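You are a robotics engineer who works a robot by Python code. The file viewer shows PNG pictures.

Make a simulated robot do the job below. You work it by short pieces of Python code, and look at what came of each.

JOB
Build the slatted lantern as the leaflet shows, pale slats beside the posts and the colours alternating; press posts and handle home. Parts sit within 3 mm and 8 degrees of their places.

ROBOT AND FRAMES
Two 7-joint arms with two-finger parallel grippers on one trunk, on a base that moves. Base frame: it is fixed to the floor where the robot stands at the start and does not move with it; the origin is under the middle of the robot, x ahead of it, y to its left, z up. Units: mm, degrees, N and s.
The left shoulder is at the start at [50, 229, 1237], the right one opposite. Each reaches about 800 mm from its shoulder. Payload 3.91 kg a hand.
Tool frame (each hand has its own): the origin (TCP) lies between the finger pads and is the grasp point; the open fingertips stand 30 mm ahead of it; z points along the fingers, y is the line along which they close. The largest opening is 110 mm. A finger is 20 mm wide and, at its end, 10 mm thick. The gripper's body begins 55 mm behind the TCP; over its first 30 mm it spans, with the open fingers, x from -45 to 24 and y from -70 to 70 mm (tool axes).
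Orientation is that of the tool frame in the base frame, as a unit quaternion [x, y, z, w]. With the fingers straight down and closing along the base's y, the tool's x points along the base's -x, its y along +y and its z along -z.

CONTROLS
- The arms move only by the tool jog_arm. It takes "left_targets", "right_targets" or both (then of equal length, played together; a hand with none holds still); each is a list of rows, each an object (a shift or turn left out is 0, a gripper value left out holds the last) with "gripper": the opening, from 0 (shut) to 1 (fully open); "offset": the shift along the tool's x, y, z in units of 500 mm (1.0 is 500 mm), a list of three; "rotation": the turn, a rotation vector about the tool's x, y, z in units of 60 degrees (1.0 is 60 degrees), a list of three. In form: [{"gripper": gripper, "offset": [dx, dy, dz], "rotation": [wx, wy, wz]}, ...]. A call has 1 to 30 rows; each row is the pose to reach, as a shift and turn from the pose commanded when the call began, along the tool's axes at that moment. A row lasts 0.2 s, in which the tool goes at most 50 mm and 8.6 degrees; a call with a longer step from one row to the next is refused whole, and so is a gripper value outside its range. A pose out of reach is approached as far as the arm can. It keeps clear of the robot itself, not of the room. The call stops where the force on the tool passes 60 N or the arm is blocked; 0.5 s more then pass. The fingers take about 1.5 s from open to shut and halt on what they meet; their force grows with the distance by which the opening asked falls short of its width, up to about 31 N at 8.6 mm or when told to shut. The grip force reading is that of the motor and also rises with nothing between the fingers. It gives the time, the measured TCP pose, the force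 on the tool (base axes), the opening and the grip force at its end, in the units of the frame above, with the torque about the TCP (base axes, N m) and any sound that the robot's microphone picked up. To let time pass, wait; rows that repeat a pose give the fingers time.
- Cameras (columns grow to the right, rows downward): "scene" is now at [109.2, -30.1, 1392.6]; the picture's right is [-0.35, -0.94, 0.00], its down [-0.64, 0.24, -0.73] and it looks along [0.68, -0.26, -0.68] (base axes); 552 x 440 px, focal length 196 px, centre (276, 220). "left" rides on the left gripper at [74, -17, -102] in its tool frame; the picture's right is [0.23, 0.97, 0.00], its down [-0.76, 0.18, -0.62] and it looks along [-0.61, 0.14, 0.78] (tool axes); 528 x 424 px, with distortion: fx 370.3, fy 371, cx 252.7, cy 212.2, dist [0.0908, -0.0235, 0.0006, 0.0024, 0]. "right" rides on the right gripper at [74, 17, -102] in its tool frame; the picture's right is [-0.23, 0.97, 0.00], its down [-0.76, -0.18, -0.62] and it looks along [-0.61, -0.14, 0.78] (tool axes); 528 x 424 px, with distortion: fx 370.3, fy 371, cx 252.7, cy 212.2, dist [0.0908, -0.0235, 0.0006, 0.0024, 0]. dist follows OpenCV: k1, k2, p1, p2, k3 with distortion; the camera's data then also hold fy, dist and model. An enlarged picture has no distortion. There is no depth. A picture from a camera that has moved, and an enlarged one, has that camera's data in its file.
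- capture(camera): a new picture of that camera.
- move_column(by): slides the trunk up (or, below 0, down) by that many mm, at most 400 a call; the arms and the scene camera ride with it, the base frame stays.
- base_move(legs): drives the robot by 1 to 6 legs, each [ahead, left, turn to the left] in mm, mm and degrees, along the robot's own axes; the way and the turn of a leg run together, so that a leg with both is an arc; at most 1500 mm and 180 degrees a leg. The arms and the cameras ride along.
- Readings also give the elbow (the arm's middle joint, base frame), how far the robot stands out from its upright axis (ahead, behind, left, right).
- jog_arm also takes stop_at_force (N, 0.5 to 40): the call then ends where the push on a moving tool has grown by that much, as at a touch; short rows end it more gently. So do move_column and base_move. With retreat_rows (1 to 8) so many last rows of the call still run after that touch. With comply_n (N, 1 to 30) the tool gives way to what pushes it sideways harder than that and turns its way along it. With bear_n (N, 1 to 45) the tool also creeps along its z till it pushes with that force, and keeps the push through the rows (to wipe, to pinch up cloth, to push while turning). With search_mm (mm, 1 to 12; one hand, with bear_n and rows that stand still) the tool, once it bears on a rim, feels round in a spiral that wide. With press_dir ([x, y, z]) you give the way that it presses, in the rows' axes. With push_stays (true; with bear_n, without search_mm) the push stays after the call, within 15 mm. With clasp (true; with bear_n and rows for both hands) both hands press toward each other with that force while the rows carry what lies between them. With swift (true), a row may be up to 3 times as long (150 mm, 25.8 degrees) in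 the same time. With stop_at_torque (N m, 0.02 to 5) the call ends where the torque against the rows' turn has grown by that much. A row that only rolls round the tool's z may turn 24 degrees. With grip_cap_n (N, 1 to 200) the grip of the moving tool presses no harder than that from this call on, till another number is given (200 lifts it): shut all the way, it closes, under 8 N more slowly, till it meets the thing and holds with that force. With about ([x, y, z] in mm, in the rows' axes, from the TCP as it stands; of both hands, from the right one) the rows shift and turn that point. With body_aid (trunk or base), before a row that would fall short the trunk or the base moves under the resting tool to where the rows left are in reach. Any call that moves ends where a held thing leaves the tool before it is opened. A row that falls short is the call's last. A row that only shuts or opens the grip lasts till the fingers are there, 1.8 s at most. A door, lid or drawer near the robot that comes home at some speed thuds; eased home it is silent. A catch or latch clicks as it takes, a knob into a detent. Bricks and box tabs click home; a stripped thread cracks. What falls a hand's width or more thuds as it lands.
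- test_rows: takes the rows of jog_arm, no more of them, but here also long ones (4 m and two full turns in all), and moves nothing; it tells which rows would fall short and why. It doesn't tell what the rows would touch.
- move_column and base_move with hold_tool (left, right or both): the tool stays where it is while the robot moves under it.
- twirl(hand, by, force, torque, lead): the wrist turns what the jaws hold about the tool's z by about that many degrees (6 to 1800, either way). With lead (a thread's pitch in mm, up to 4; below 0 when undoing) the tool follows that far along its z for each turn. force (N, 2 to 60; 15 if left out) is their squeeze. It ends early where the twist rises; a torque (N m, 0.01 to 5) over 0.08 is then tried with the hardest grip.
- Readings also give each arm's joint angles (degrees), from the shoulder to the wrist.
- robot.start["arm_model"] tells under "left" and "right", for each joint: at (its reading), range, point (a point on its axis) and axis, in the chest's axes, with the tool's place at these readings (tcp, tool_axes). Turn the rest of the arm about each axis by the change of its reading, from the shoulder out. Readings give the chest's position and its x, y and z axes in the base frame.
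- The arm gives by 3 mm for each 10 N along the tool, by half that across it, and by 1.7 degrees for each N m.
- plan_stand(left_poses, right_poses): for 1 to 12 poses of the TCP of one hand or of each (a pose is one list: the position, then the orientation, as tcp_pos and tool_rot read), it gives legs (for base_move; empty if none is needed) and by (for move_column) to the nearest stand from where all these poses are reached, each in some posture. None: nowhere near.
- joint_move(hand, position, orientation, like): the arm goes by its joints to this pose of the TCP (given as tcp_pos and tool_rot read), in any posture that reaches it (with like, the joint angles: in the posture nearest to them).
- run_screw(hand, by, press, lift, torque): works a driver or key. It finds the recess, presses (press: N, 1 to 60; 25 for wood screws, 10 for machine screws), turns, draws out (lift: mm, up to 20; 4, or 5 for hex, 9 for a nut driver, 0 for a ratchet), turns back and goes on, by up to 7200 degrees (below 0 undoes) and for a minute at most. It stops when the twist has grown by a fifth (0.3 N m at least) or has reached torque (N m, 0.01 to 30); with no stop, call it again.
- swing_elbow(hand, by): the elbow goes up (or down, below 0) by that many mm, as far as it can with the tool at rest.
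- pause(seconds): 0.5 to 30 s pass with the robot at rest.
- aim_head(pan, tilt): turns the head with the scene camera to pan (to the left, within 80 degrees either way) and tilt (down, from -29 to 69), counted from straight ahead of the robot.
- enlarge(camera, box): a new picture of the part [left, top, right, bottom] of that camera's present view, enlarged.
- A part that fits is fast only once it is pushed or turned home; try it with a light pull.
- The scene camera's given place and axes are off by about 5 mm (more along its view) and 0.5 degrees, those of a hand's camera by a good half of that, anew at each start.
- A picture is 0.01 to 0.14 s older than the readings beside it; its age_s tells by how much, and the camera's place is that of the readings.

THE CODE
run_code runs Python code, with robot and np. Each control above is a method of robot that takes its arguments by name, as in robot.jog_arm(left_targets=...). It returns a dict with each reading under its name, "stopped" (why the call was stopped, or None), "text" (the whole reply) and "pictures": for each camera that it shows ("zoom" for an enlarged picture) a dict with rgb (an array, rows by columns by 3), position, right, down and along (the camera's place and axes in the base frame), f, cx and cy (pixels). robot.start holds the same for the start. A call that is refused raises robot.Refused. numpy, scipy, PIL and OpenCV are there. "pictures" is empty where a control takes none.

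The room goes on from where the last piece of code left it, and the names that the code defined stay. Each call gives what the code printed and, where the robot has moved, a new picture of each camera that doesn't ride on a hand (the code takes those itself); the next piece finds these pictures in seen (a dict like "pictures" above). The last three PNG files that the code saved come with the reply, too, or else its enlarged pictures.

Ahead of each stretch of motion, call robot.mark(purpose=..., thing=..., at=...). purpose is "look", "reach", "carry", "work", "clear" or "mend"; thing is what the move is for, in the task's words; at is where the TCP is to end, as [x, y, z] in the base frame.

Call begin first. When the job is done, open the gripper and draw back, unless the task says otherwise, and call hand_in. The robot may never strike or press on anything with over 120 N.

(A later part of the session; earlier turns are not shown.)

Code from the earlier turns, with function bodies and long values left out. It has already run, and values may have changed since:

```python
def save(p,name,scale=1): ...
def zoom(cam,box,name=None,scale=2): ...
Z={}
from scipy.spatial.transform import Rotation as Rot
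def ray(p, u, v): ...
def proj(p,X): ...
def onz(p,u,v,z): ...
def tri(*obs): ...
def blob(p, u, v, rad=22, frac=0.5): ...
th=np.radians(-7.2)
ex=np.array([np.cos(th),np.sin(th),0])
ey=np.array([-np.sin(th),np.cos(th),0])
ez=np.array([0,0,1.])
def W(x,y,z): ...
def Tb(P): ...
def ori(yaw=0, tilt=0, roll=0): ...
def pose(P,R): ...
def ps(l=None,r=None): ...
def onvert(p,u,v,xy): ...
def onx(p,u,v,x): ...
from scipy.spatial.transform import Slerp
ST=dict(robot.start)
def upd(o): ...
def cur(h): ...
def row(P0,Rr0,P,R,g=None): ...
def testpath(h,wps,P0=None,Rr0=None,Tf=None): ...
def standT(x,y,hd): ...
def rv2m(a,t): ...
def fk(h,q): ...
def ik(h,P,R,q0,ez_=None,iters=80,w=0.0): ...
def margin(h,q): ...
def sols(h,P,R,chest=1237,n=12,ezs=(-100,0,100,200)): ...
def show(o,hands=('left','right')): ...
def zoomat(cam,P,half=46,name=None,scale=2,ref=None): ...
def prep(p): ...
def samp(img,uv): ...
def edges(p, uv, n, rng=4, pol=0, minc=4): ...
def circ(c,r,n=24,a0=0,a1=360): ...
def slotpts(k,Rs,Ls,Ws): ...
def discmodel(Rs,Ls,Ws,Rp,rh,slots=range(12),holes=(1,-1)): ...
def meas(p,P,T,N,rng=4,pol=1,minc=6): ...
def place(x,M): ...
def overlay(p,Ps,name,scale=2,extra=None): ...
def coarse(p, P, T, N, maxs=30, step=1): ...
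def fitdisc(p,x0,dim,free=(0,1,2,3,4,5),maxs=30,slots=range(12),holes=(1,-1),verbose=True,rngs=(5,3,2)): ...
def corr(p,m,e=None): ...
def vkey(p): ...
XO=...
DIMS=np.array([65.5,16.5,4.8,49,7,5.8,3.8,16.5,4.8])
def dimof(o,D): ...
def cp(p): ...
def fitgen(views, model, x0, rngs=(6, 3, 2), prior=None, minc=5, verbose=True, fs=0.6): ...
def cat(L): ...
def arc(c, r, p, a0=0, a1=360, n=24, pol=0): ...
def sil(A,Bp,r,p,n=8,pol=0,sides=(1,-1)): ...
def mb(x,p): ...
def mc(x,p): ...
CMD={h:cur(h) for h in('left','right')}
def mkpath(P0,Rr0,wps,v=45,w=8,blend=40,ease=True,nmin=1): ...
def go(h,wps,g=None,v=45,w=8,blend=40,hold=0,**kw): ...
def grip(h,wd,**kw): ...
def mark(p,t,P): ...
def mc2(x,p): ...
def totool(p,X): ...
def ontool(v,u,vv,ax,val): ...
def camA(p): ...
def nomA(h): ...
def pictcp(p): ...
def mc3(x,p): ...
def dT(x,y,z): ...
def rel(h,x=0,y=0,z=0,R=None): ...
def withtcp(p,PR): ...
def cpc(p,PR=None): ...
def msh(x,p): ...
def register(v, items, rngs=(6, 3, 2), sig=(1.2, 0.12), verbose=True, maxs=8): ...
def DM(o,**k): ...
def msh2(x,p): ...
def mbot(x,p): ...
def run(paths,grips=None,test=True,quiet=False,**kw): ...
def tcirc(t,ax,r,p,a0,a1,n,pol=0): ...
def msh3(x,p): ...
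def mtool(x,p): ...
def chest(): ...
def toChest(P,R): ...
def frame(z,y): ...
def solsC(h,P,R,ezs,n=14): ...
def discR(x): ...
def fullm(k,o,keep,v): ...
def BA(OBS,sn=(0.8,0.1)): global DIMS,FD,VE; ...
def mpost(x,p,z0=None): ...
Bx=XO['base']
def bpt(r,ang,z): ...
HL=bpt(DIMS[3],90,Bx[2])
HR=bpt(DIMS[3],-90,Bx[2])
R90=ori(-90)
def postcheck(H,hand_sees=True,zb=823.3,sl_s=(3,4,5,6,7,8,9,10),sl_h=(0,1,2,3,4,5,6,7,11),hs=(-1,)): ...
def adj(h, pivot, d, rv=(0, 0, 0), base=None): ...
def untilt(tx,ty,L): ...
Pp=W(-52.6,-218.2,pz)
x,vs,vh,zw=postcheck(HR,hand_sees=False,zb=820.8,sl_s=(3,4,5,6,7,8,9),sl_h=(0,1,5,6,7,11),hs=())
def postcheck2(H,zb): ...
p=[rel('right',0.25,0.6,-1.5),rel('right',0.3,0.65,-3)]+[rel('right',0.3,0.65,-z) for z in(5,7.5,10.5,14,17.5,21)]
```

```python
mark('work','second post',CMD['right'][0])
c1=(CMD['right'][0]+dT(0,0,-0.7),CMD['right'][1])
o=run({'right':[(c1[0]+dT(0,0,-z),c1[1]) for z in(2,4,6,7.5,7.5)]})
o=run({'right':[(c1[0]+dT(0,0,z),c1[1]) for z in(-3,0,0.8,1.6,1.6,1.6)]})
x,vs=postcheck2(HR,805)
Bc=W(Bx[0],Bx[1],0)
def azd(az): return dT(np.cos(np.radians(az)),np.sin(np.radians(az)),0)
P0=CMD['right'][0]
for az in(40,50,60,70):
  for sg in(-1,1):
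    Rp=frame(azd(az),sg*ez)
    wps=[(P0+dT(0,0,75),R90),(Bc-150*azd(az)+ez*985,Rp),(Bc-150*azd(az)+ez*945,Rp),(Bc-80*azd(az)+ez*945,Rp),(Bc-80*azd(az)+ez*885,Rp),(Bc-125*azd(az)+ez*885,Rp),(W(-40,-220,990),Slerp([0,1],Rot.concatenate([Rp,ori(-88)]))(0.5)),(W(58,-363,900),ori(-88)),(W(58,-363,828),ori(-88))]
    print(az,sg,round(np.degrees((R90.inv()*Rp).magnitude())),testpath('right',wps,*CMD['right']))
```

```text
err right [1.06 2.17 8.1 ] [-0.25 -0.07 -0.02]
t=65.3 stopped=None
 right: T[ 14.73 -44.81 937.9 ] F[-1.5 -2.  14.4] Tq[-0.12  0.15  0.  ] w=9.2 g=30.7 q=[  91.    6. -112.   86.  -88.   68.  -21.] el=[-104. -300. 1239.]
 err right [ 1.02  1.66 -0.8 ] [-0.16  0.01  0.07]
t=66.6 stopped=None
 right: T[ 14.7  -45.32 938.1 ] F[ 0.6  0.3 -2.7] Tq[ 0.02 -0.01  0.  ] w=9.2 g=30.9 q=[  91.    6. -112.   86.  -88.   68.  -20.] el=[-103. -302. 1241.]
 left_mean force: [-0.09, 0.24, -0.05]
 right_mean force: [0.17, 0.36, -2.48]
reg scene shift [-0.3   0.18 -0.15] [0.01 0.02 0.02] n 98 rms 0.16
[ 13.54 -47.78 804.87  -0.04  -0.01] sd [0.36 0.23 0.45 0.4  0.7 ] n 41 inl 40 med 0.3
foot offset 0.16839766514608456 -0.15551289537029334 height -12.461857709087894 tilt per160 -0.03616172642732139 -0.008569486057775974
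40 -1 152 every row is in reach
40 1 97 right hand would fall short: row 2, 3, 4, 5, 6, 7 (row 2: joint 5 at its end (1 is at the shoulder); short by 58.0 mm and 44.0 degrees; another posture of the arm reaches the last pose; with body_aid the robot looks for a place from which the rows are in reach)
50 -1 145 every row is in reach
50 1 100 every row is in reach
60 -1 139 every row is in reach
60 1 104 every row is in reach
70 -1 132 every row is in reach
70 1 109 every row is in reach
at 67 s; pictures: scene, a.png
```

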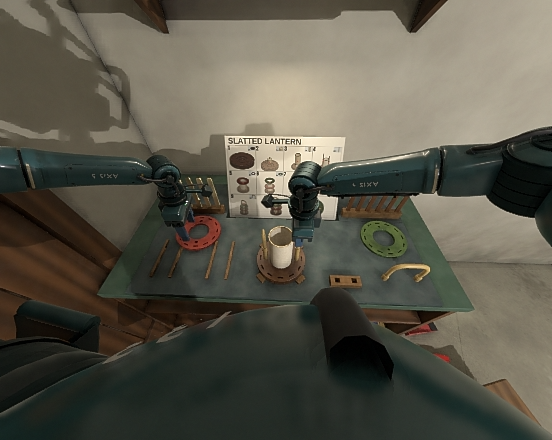

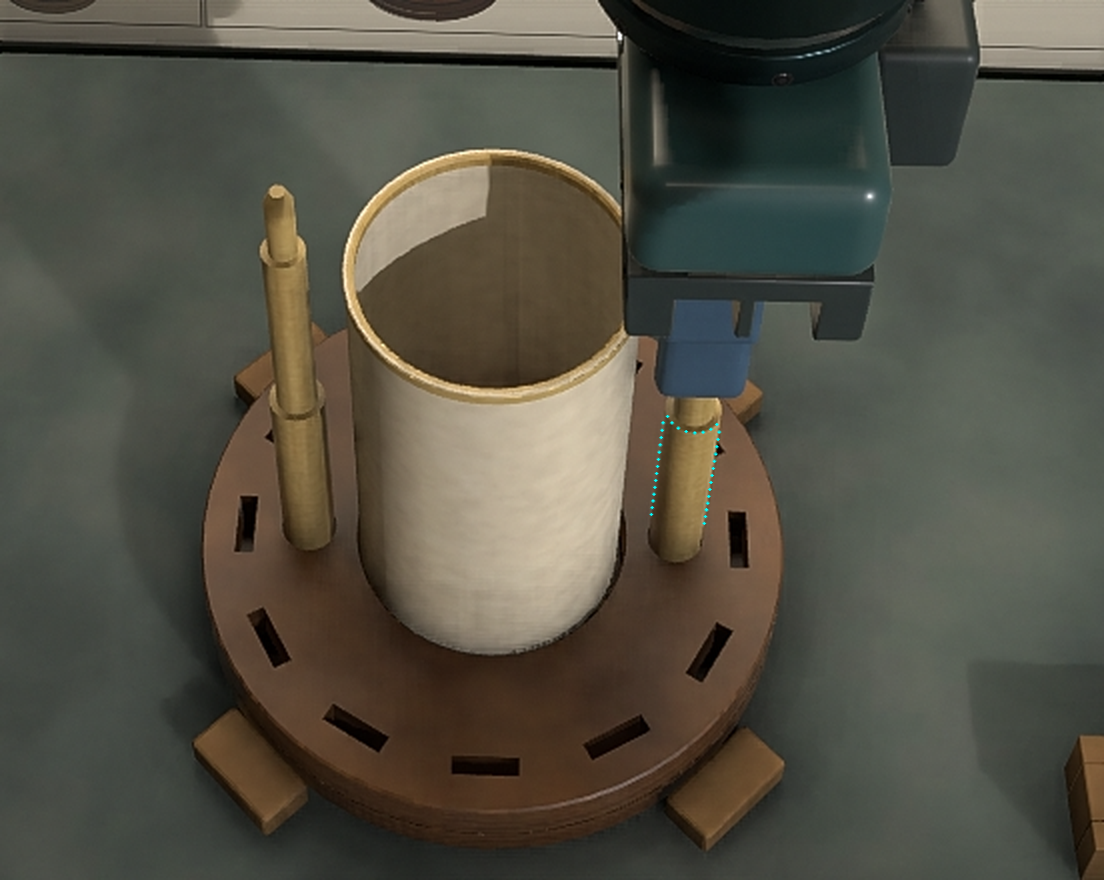

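```python
mark('clear','second post',CMD['right'][0]+dT(0,0,70))
o=run({'right':[rel('right',0,0,-1.2)]*2},{'right':28},quiet=True,test=False)
CMD['right']=(CMD['right'][0]+dT(0.3,0.7,0),CMD['right'][1])
Z['red5']=zoomat('scene',W(120,303,810)); Z['Lr3']=zoomat('left',W(120,303,808),half=200)
vv=cpc(Z['Lr3']); xr,m=fitdisc(vv,XO['red'],dimof('red',DIMS),maxs=12)
xr=(xr+XO['red'])/2
Rr=discR(xr); rad=Rr.apply([0,-1,0]); nrm=Rr.apply([0,0,1])
Rg=frame(-nrm,rad); Pg=W(*xr[:3])+56.6*rad+nrm*(30-7.5)
AZ=60; dp=azd(AZ); Rp=frame(dp,ez); P0=CMD['right'][0]
pr=mkpath(*CMD['right'],[(P0+dT(0,0,72),R90,32),(W(-35,-110,1012),Slerp([0,1],Rot.concatenate([R90,Rp]))(0.4)),(Bc-150*dp+ez*948,Rp)],blend=20)
pl=mkpath(*CMD['left'],[(Pg,Rg)],v=14)
pl=[CMD['left']]*(len(pr)-len(pl))+pl
mark('reach','red ring',Pg)
o=run({'right':pr,'left':pl},{'right':30,'left':60})
Z['Lr4']=zoomat('left',W(110,303,808),half=230,name='a.png'); vv=cpc(Z['Lr4']); x,m=fitdisc(vv,xr,dimof('red',DIMS),maxs=12)
Z['base14']=zoomat('scene',W(13,2,880),name='b.png')
```

```text
[119.64 301.97 805.74 -83.48   2.75   2.26] n 138 / 208 rms 0.12
 err right [-0.44  1.13  0.3 ] [-0.18 -0.03 -0.  ]
 err left [ 1.58  0.34 -0.37] [ 0.29 -0.14 -0.18]
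t=71.0 stopped=None
 right: T[ -61.81 -127.45  948.3 ] F[ 0.3 -0.4 -0.2] Tq[0.01 0.05 0.03] w=30.4 g=0.1 q=[  30.   55.  -76.  109. -163.  -25.  -64.] el=[-345. -488. 1077.]
 left: T[ 66.29 295.44 830.7 ] F[ 0.7  0.  -0.9] Tq[ 0.03  0.   -0.02] w=59.9 g=0.2 q=[  83.   57. -122.   90.  -95.   55.  -38.] el=[-107.  437. 1208.]
[119.99 302.67 806.42 -83.39   2.66   2.33] n 93 / 208 rms 0.13
at 71 s; pictures: scene, a.png, b.png
```

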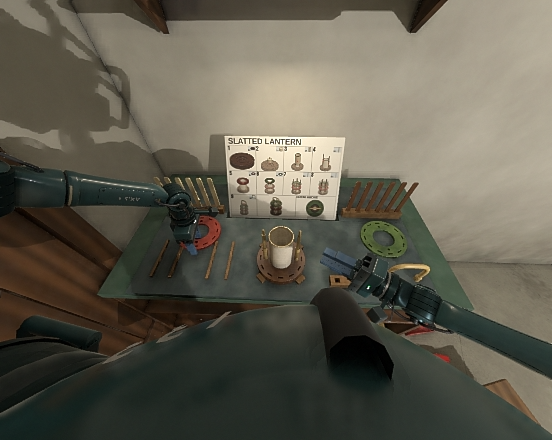

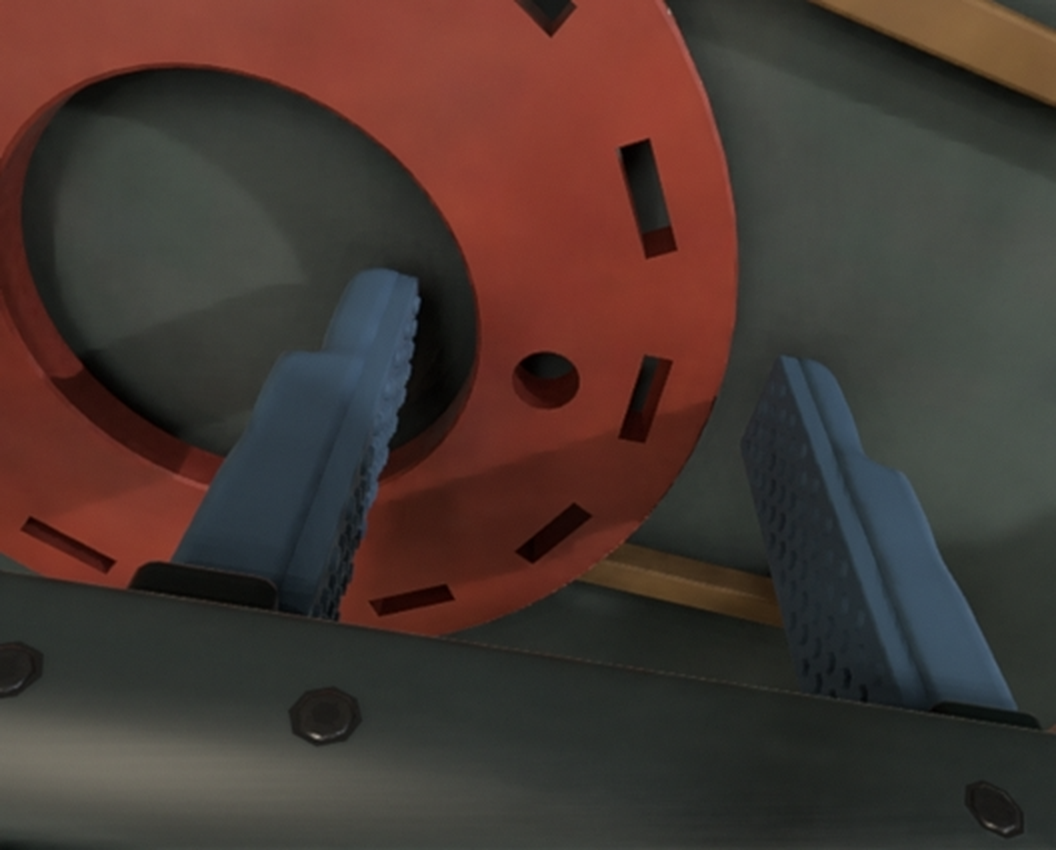

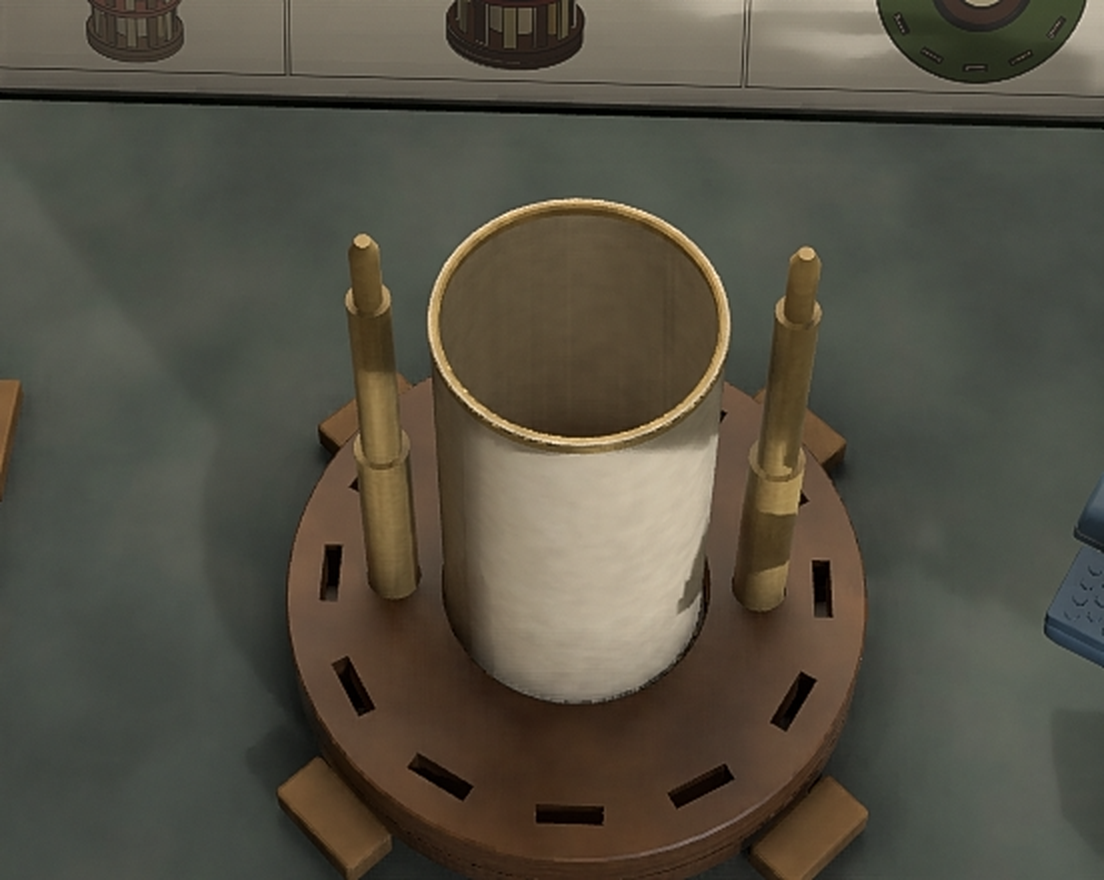

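```python
SB=dict(slots=(3,4,5,6,7,8,9),holes=())
vs=register(cp(Z['base14']),[(XO['base'],DM('base',**SB))])
Z['Rs1']=zoomat('right',W(13,2,930),half=200,name='c.png')
vr=cp(Z['Rs1'])
def mpost2(H):
    def m(x,p):
        b=H+dT(0,0,-12.35+x[2]); ax=dT(x[0]/160,x[1]/160,1); ax/=np.linalg.norm(ax); b=b-12.35*(ax-ez); A=lambda s:b+s*ax
        return cat([sil(A(25),A(72),7.03,p),sil(A(90),A(134),5.26,p,n=10),sil(A(147),A(153),3.55,p,n=4),arc(A(76.6),7.03,p,-60,60,8),arc(A(138.5),5.26,p,-60,60,8),arc(A(160.2),1.9,p,130,230,5,-1)])
    return m
XL=fitgen([vs],mpost2(HL),[0,0,0],prior=[3,3,0.1],rngs=(4,2,2)); XR=fitgen([vs],mpost2(HR),[0,0,0],prior=[3,3,0.1],rngs=(4,2,2))
def mtop(x,p):
    t=W(*x[:3]); return cat([arc(t,34,p,90,270,20,-1),sil(t-20*ez,t-100*ez,34,p),arc(t-3.6*ez,34,p,-60,60,10,1)])
xt=fitgen([vs],mtop,[13.6,1.3,938.3],prior=[3,3,0.3],rngs=(4,2,2))
overlay(vs,[mpost2(HL)(XL,vs)[0],mpost2(HR)(XR,vs)[0],mtop(xt,vs)[0]],'a.png')
vv=cpc(Z['Lr3'],(W(68.5,293.6,911.5),CMD['left'][1]))
vv=register(cp(Z['Lr2']),[(XO['red'],DM('red'))])
def mring(x,p):
    Rm=discR(XO['red']); c=W(*XO['red'][:3]); L=[circ([0,0,0],x[0],40),circ([0,0,0],x[1],60)]
    P,T,N=cat(L); return Rm.apply(P)+c,Rm.apply(T),Rm.apply(N),np.zeros(len(P))
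x=fitgen([vv],mring,[36,77.3],rngs=(5,2,2))
```

```text
reg scene shift [0.1  0.49 0.17] [-0.03  0.02 -0.  ] n 98 rms 0.14
[ 0.02  0.06 -0.01] sd [0.15 0.08 0.1 ] n 65 inl 59 med 0.23
[-0.02 -0.04 -0.  ] sd [0.15 0.09 0.1 ] n 68 inl 61 med 0.31
[  9.23   2.18 945.06] sd [0.41 0.05 0.56] n 49 inl 47 med 0.15
reg left shift [0.19 0.1  0.12] [0.02 0.05 0.02] n 138 rms 0.11
[36.7  77.42] sd [0.07 0.08] n 57 inl 49 med 0.45
at 71 s; pictures: c.png, a.png
```

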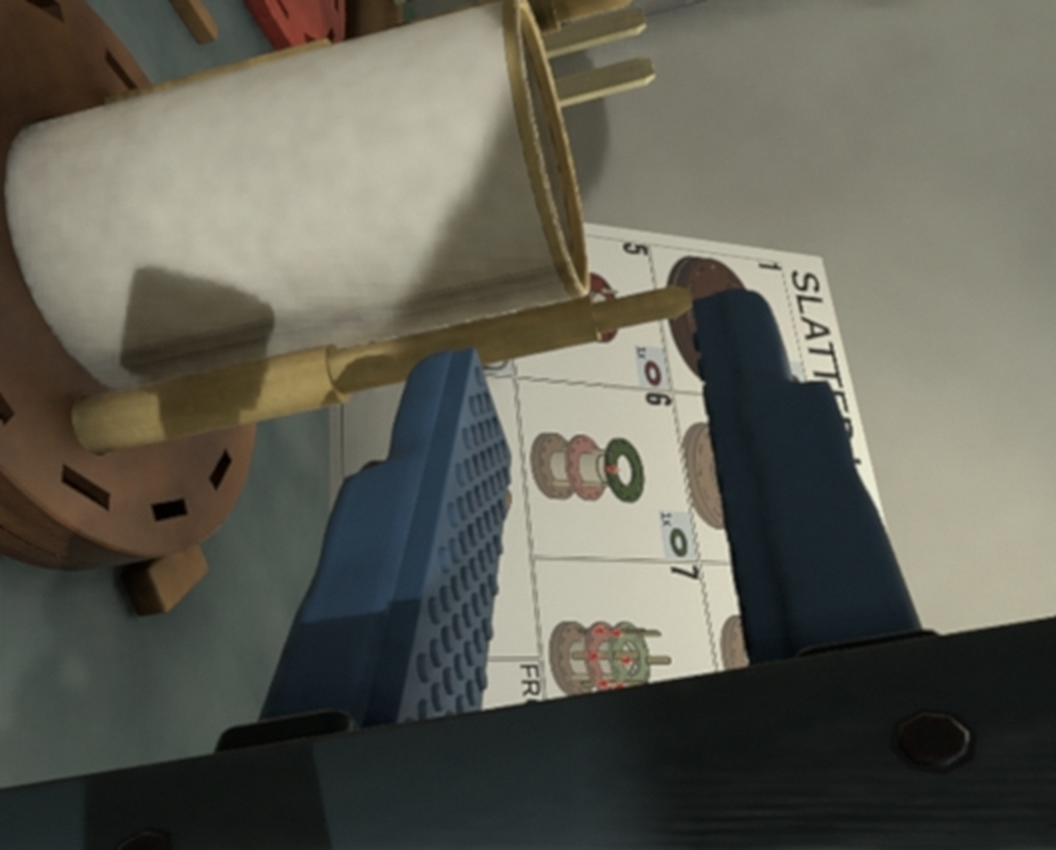

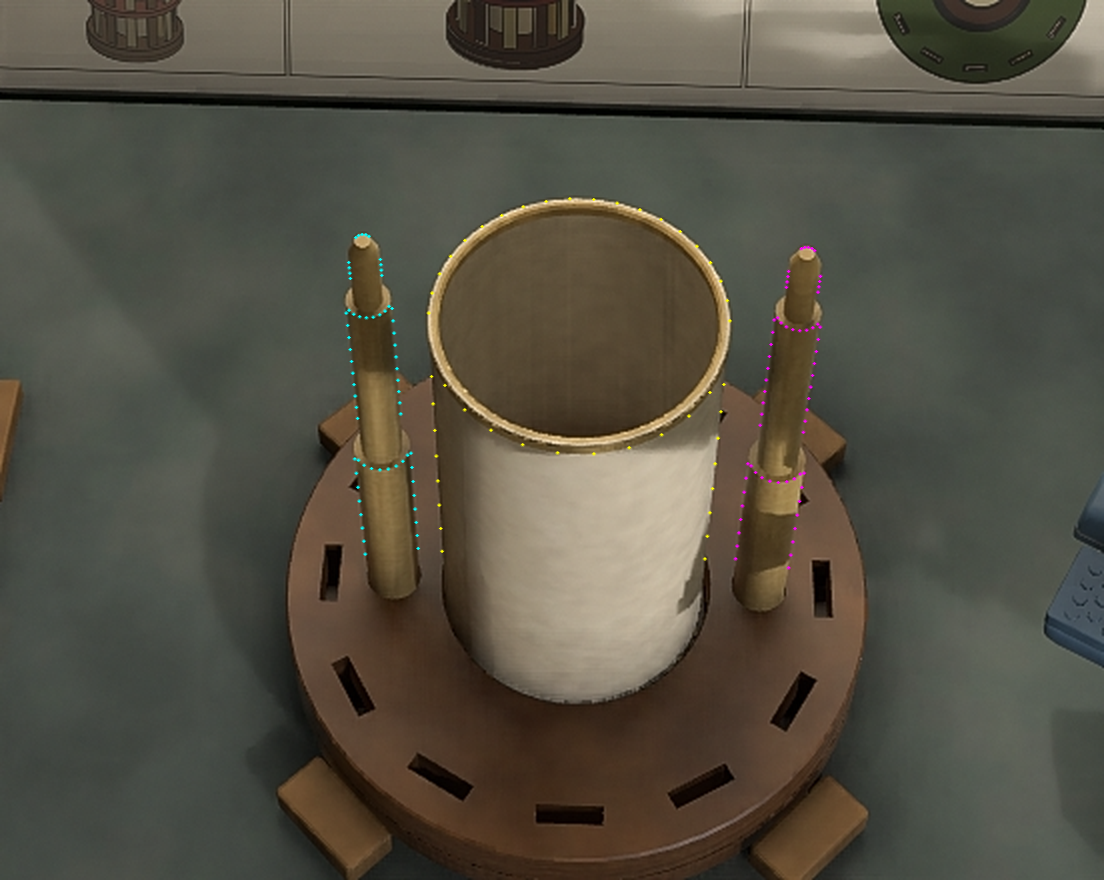

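```python
def postpts(H,p,parts='abc'):
    b=H+dT(0,0,-12.35); A=lambda s:b+s*ez; L=[]
    if 'a' in parts: L+=[sil(A(25),A(72),7.03,p),arc(A(76.6),7.03,p,-60,60,8)]
    if 'b' in parts: L+=[sil(A(90),A(134),5.26,p,n=10),arc(A(138.5),5.26,p,-60,60,8)]
    if 'c' in parts: L+=[sil(A(143),A(153),3.55,p,n=4)]
    return cat(L)
vr=register(cp(Z['Rs1']),[(XO['base'],DM('base',slots=(8,9,10,11),holes=()))])
def mtop(x,p):
    t=W(*x[:3])
    if p['cam']=='scene': return cat([arc(t,x[3],p,90,270,20,-1),sil(t-20*ez,t-100*ez,x[3],p),arc(t-x[4]*ez,x[3],p,-60,60,10,1)])
    return cat([arc(t,x[3],p,100,260,20,0),sil(t-20*ez,t-100*ez,x[3],p,sides=(-1,)),arc(t-x[4]*ez,x[3],p,-60,60,10,0)])
xt=fitgen([vs,vr],mtop,[13.6,2,938.3,34.2,3.6],prior=[3,3,3,0.5,1],rngs=(6,3,2))
overlay(vr,[postpts(HR,vr)[0],mtop(xt,vr)[0]],'a.png')
```

```text
reg right shift [2.45 0.62 1.55] [ 0.05 -0.05 -0.  ] n 45 rms 0.14
[ 13.71   2.16 938.43  34.63   2.77] sd [0.11 0.06 0.13 0.06 0.15] n 86 inl 79 med 0.28
at 71 s; pictures: a.png
```

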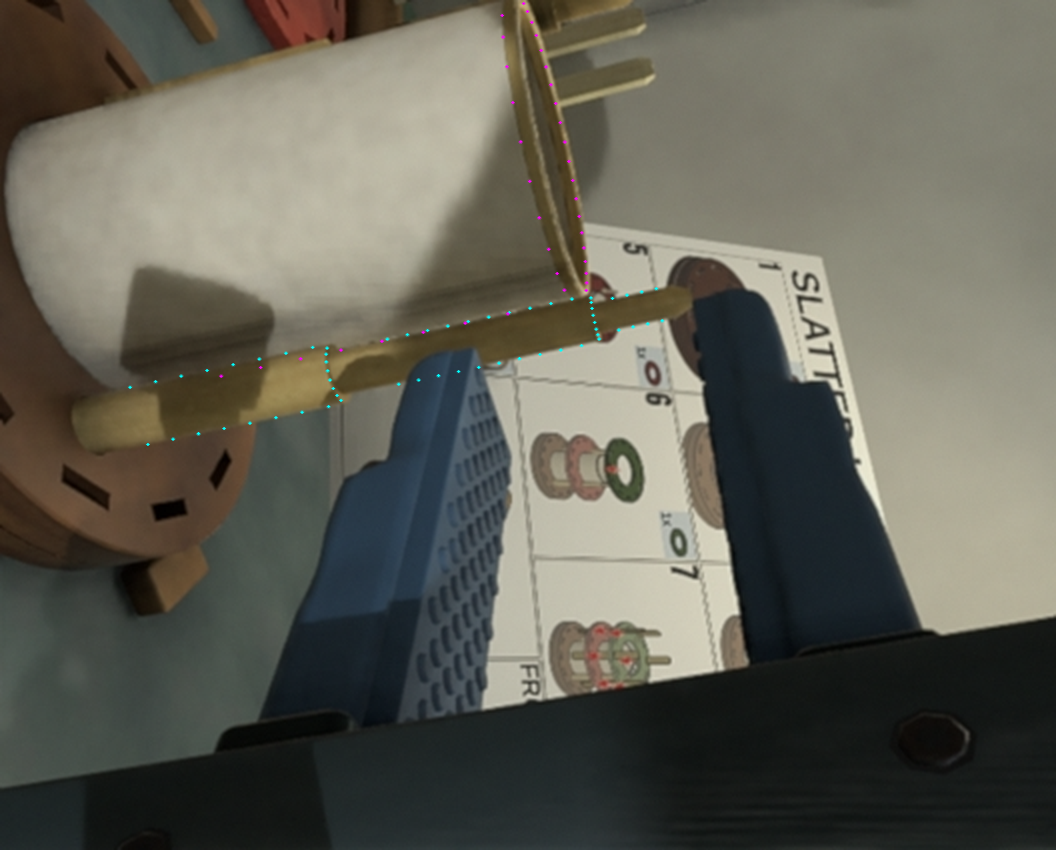

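```python
o=grip('left',0,grip_cap_n=200)
assert 35<ST['left_gripper_width']<44
Z['Lr5']=zoomat('left',W(110,303,808),half=230); vv=cpc(Z['Lr5']); xg,m=fitdisc(vv,xr,dimof('red',DIMS),maxs=12)
def inhand(h,x,PR=None):
    P,R=PR or CMD[h]; return R.inv().apply(W(*x[:3])-P),R.inv()*discR(x)
def handfor(ih,x):
    R=discR(x)*ih[1].inv(); return W(*x[:3])-R.apply(ih[0]),R
def discfrom(ih,PR):
    P,R=PR; c=Tb(P+R.apply(ih[0])); Rd=R*ih[1]; n=Rd.apply([0,0,1]); rv=np.cross(ez,n); Rt=Rot.from_rotvec(rv); yaw=np.degrees((Rt.inv()*Rd).as_rotvec()[2]-th)
    return np.r_[c,(yaw+180)%360-180,np.degrees(rv@ex),np.degrees(rv@ey)]
ihr=inhand('left',xg); print(ihr[0])
goal=lambda z:np.array([Bx[0],Bx[1],z,Bx[3]+180,0,0])
Pt,Rt=handfor(ihr,goal(978.5)); print(Tb(Pt),(Rt*ori(0).inv()).as_rotvec(degrees=True))
mark('carry','red ring',Pt+dT(0,0,-30))
sl=Slerp([0,1],Rot.concatenate([CMD['left'][1],Rt]))
o=go('left',[(Pg+dT(-3,-2,50),sl(0.0),25),(W(45,250,1012),sl(0.5)),(Pt+dT(0,0,17),Rt),(Pt,Rt,12)],blend=25)
Z['Lr6']=zoomat('left',W(13,20,978),half=260,name='a.png'); Z['Sr6']=zoomat('scene',W(13,2,910),half=60,name='b.png'); Z['Rr6']=zoomat('right',W(13,-30,960),half=200,name='c.png')
```

```text
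err left [0.47 1.91 1.33] [ 0.29 -0.14 -0.18]
t=71.8 stopped=None
 left: T[ 65.19 297.01 832.4 ] F[-0.7  0.   0.1] Tq[-0.03  0.03 -0.02] w=38.9 g=30.7 q=[  83.   57. -122.   90.  -95.   55.  -38.] el=[-107.  437. 1208.]
 left_mean force: [0.04, 0.36, 0.1]
 right_mean force: [-0.14, 0.14, -0.1]
[120.21 301.91 806.14 -83.28   2.64   2.29] n 93 / 208 rms 0.32
[  0.84 -56.69  23.09]
[  14.86   58.05 1001.49] [-0.13 -0.12 -0.46]
 err left [2.31 0.67 1.31] [ 0.13  0.12 -0.37]
t=75.6 stopped=None
 left: T[  17.18   58.72 1002.8 ] F[-0.4  0.1 -0.5] Tq[0.02 0.03 0.01] w=38.7 g=31.2 q=[ 101.   36. -112.  110.  -87.   73.  -99.] el=[ -46.  339. 1280.]
at 76 s; pictures: scene, a.png, b.png, c.png
```

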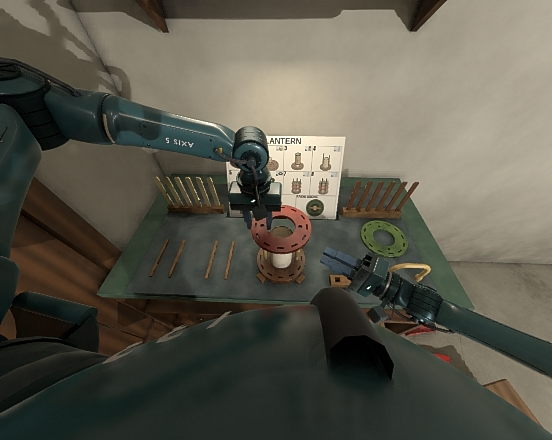

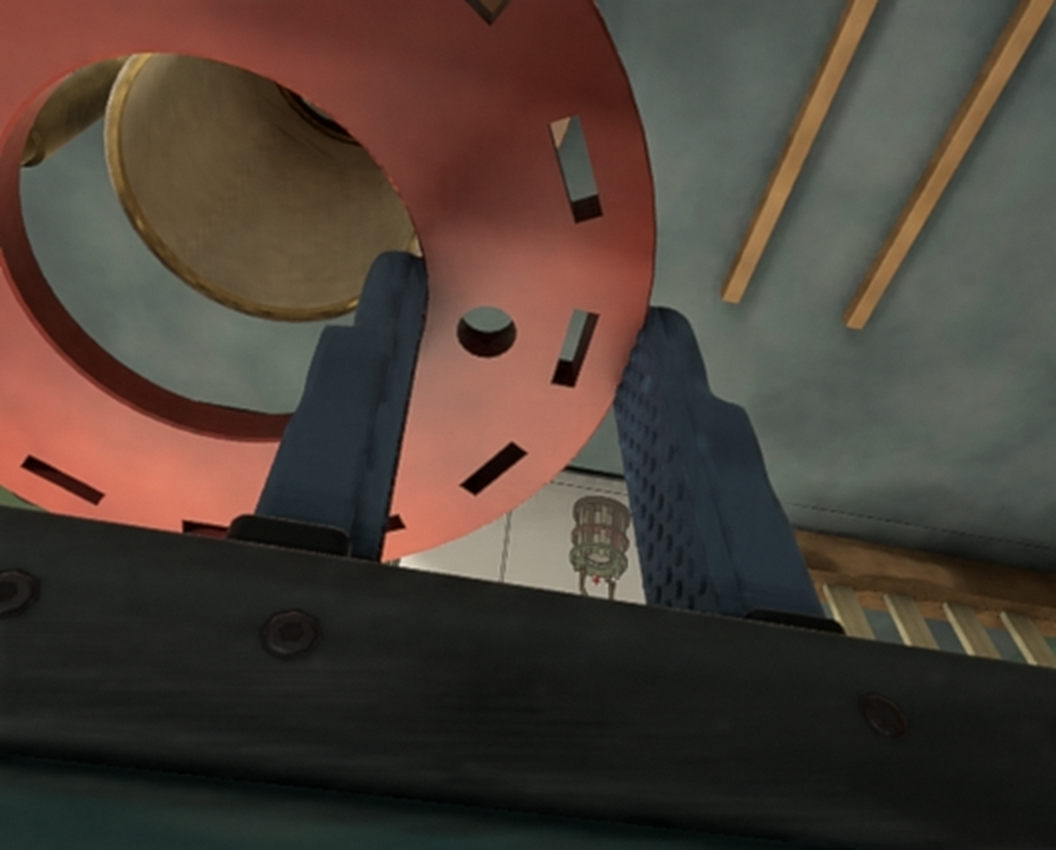

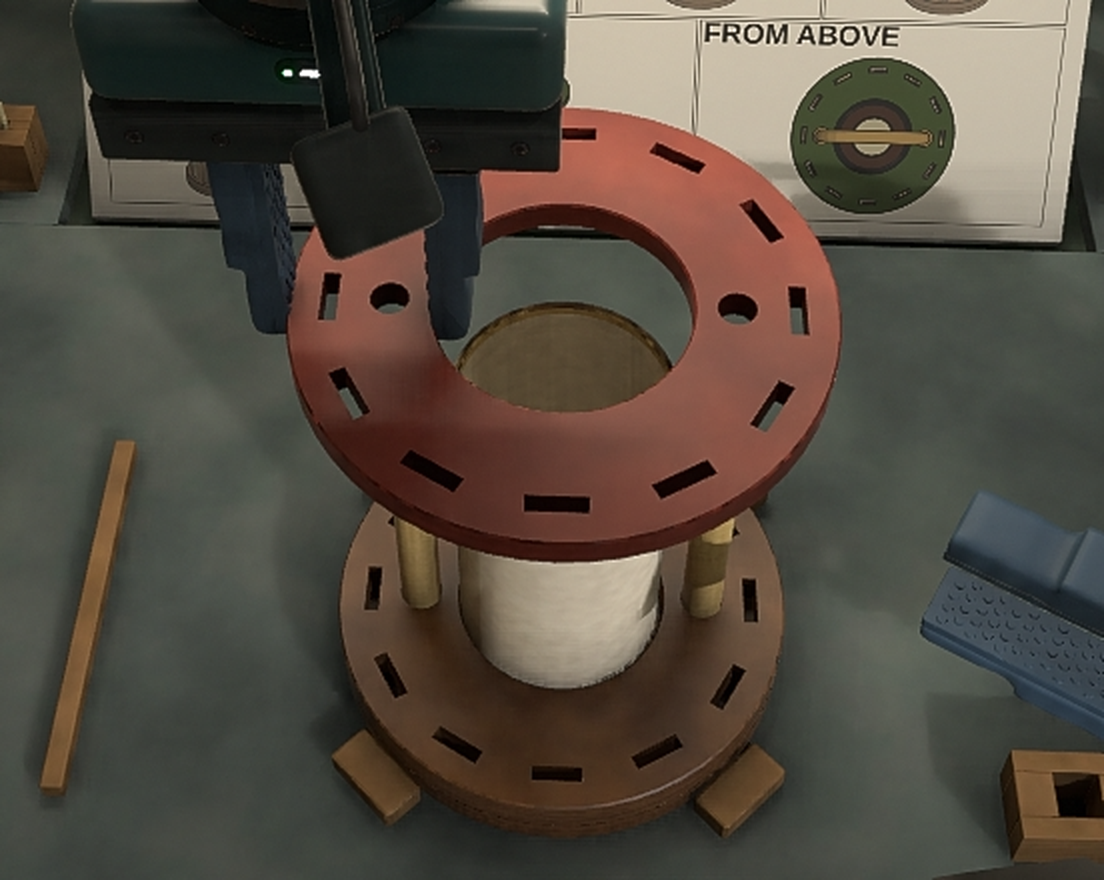

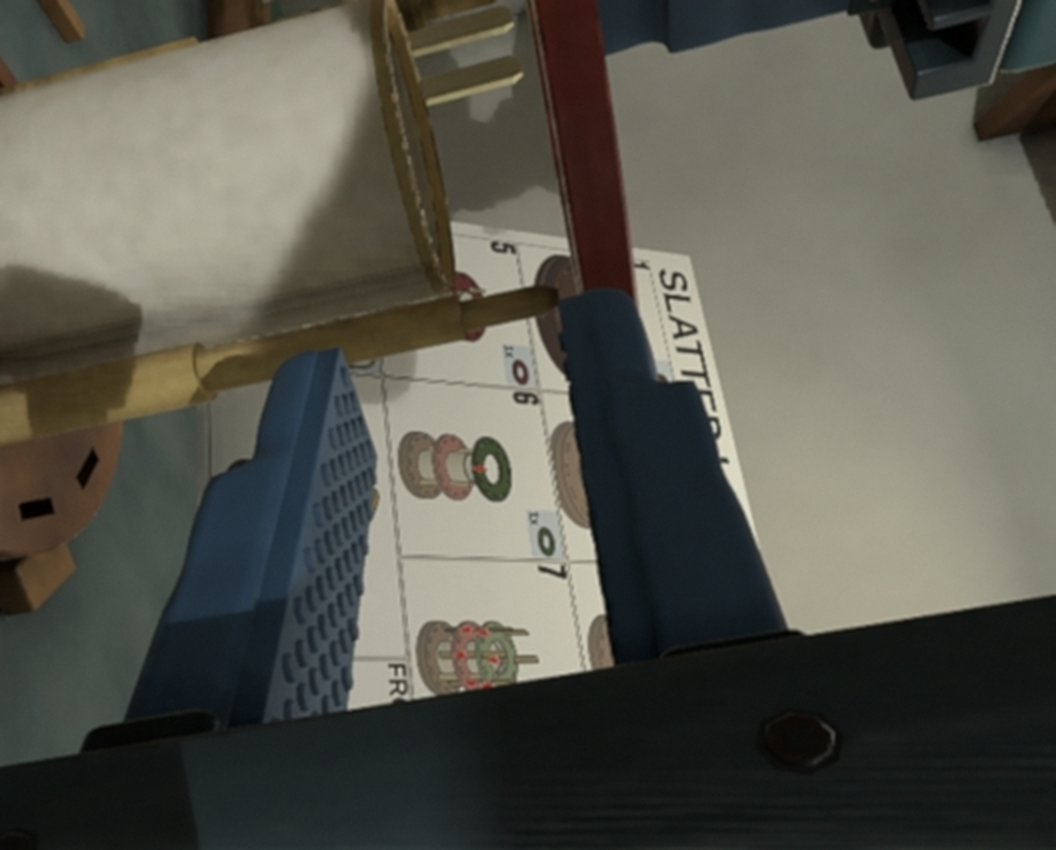

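```python
def ringcheck(o,x0,slots=range(12),holes=(1,-1),bslots=(3,4,5,6,7,8,9),zc=905,half=54,out='a.png',free=range(6),maxs=14):
    z=zoomat('scene',W(13,2,zc),half=half); vs=register(cp(z),[(XO['base'],DM('base',slots=bslots,holes=()))])
    x,m=fitdisc(vs,x0,dimof(o,DIMS),slots=slots,holes=holes,maxs=maxs,free=free)
    if out: overlay(vs,[m[0][m[2]]],out)
    print('offset',np.round(x[:2]-Bx[:2],2),'yaw',round((x[3]-Bx[3]+90)%180-90,2)); return x,vs
RS=(0,1,2,3,4,5,9,10,11)
xr,vs=ringcheck('red',goal(978.5),slots=RS)
vv=cpc(Z['Lr6']); x,m=fitdisc(vv,goal(978.5),dimof('red',DIMS),maxs=12)
```

```text
reg scene shift [-0.24  0.12  0.06] [0.01 0.01 0.05] n 98 rms 0.16
[ 14.34   2.7  980.26 179.59   0.16  -0.07] n 163 / 166 rms 0.18
offset [0.71 1.38] yaw -0.11
[ 13.82   1.27 978.16 179.74   0.05  -0.23] n 88 / 208 rms 0.35
at 76 s; pictures: a.png
```

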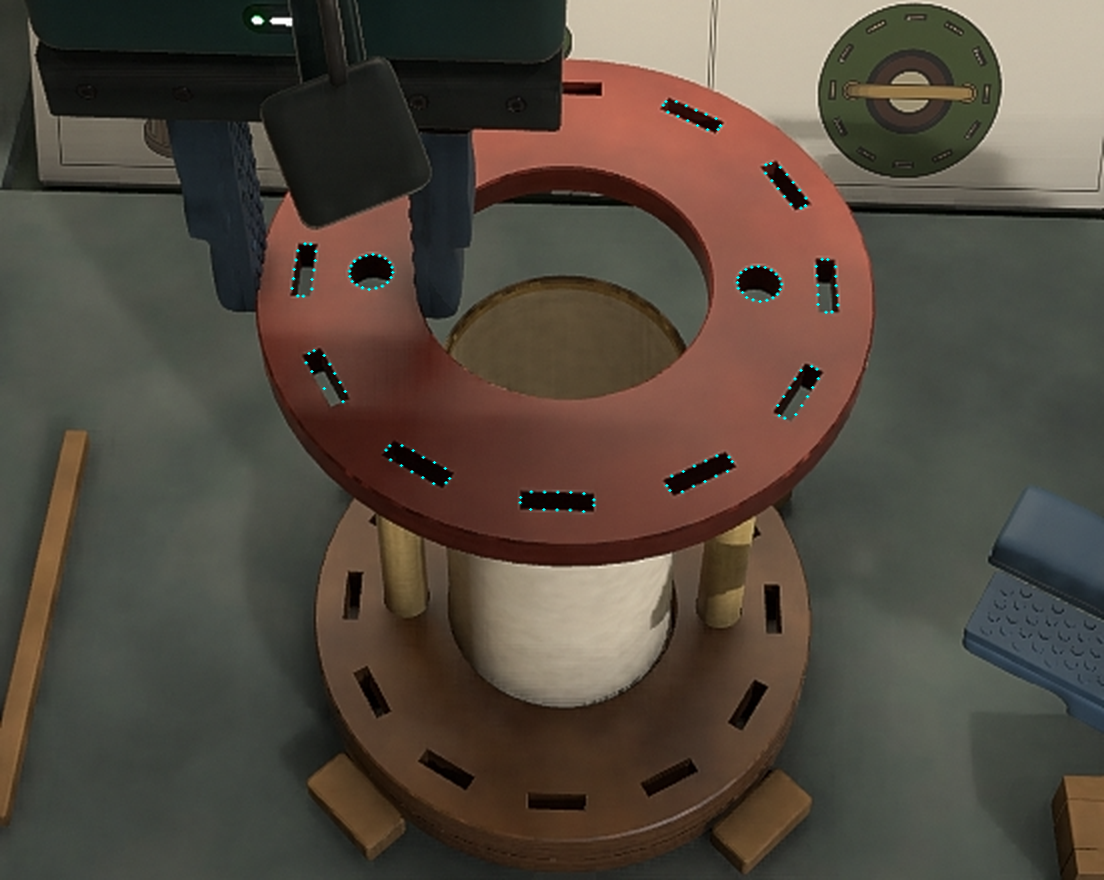

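```python
p=[rel('left',-0.5,-1.0,-3),rel('left',-0.6,-1.3,-7)]+[rel('left',-0.6,-1.3,-z) for z in(12,17,22,26.3)]
o=run({'left':p},stop_at_force=4)
xr,vs=ringcheck('red',goal(954),slots=RS,holes=(),zc=895,half=50,bslots=(4,5,6,7,8))
Z['Lr7']=zoomat('left',HL+dT(0,0,138),half=50,name='b.png'); Z['Rr7']=zoomat('right',HR+dT(0,0,135),half=70,name='c.png')
```

```text
err left [-0.22  1.27  1.21] [ 0.13  0.12 -0.37]
t=77.1 stopped=None
 left: T[ 14.04  58.02 976.4 ] F[ 0.1 -0.1 -0.7] Tq[0.08 0.03 0.04] w=38.7 g=31.2 q=[  98.   35. -113.  109.  -90.   71.  -98.] el=[ -40.  333. 1264.]
reg scene shift [0.03 0.13 0.07] [-0.02 -0.01 -0.  ] n 70 rms 0.14
[ 13.39   1.42 953.66 179.66   0.21   0.03] n 120 / 126 rms 0.22
offset [-0.24  0.1 ] yaw -0.04
at 77 s; pictures: scene, a.png, b.png, c.png
```

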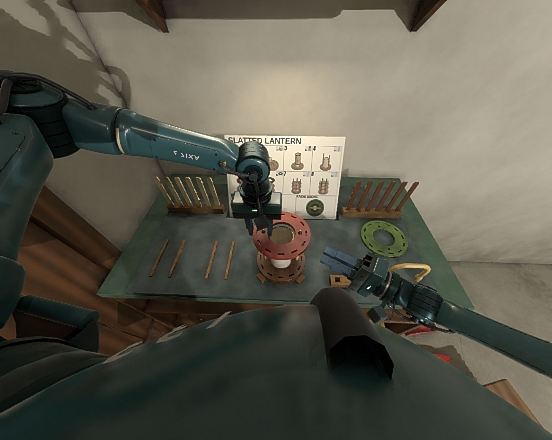

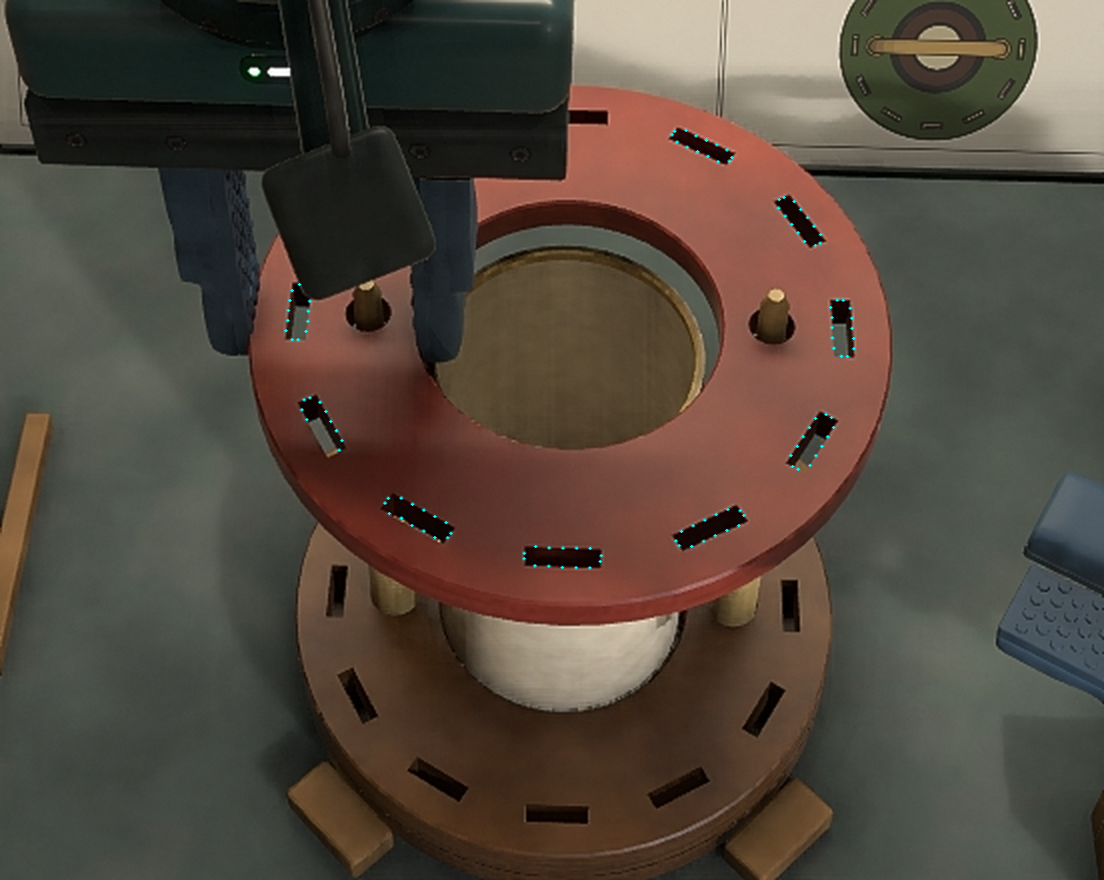

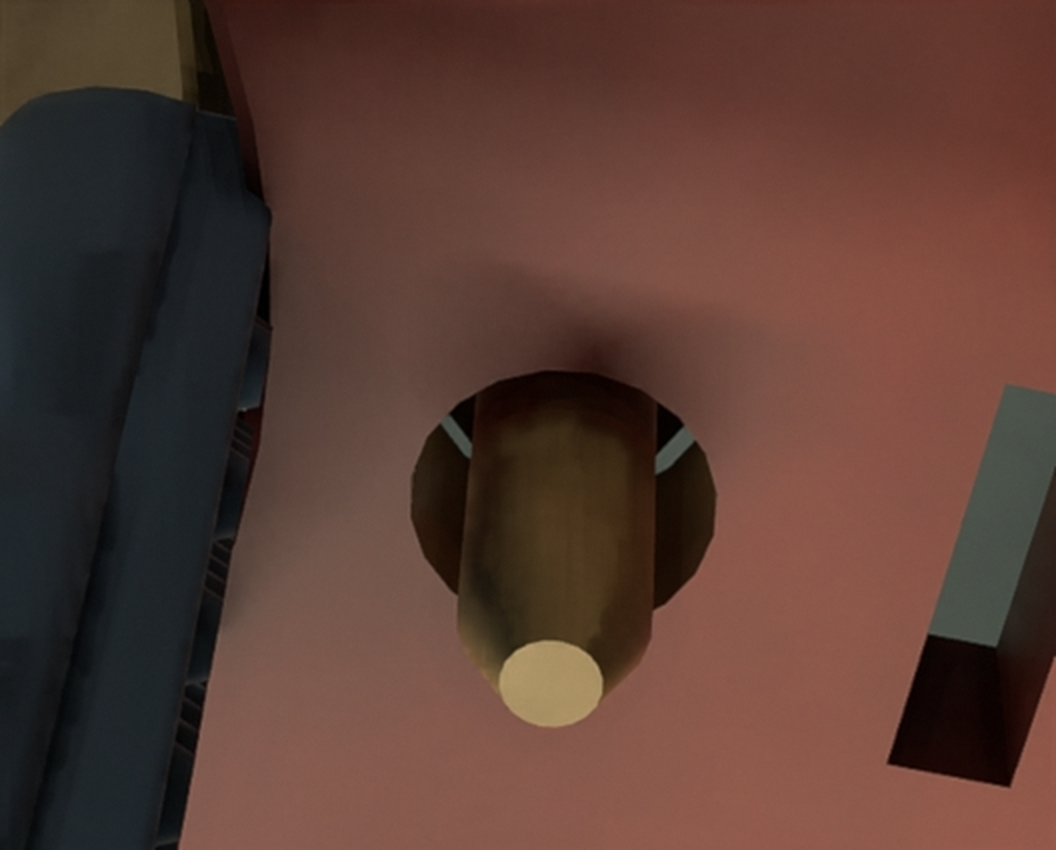

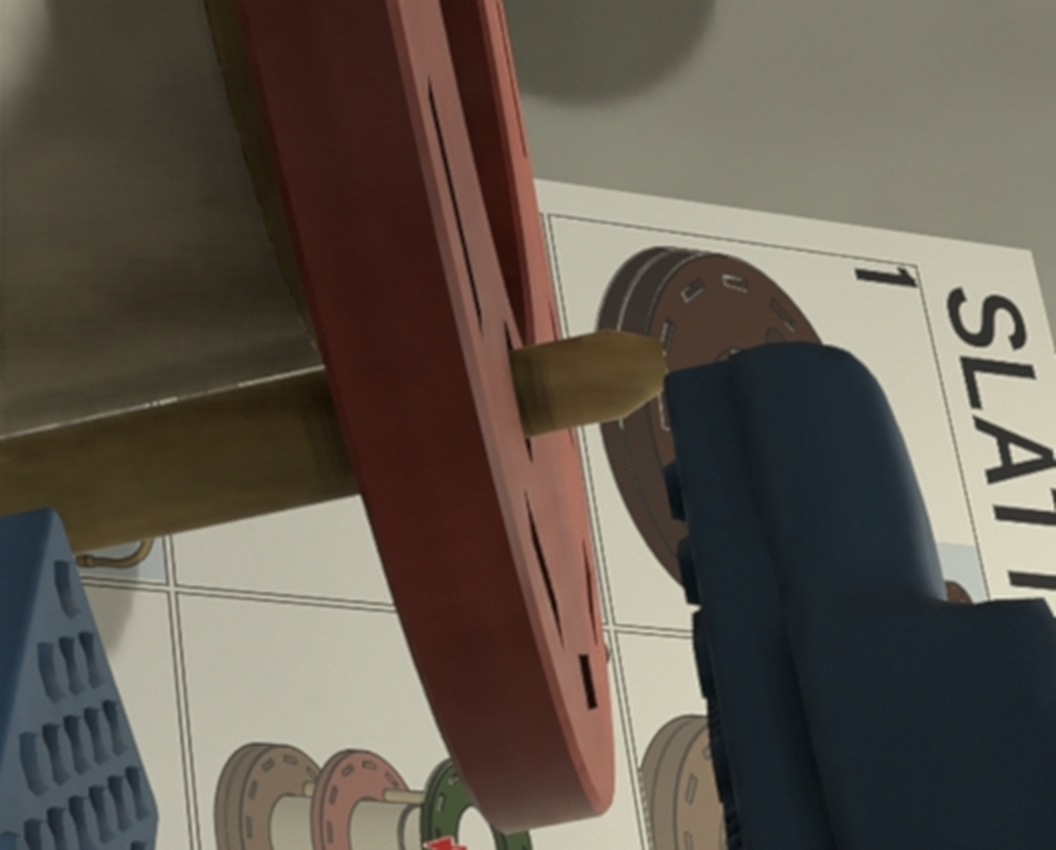

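```python
p=[rel('left',0.1,0,-1.2),rel('left',0.15,0,-2.6),rel('left',0.15,0,-4.2),rel('left',0.15,0,-5.8)]
o=run({'left':p},stop_at_force=3)
xr,vs=ringcheck('red',goal(948),slots=RS,holes=(),zc=895,half=50,bslots=(4,5,6,7,8))
Z['Lr8']=zoomat('left',HL+dT(0,0,135),half=50,name='b.png')
```

```text
err left [ 0.05  1.12 -0.29] [ 0.13  0.12 -0.37]
t=78.3 stopped=None
 left: T[ 14.46  57.87 969.1 ] F[ 0.1 -0.3 -1.5] Tq[ 0.06 -0.03 -0.01] w=38.7 g=30.8 q=[  97.   35. -113.  109.  -91.   70.  -98.] el=[ -42.  338. 1263.]
reg scene shift [0.   0.12 0.02] [-0.02 -0.01 -0.  ] n 70 rms 0.14
[ 13.62   1.45 946.87 179.65   0.17  -0.01] n 119 / 126 rms 0.19
offset [-0.01  0.13] yaw -0.05
at 78 s; pictures: scene, a.png, b.png
```

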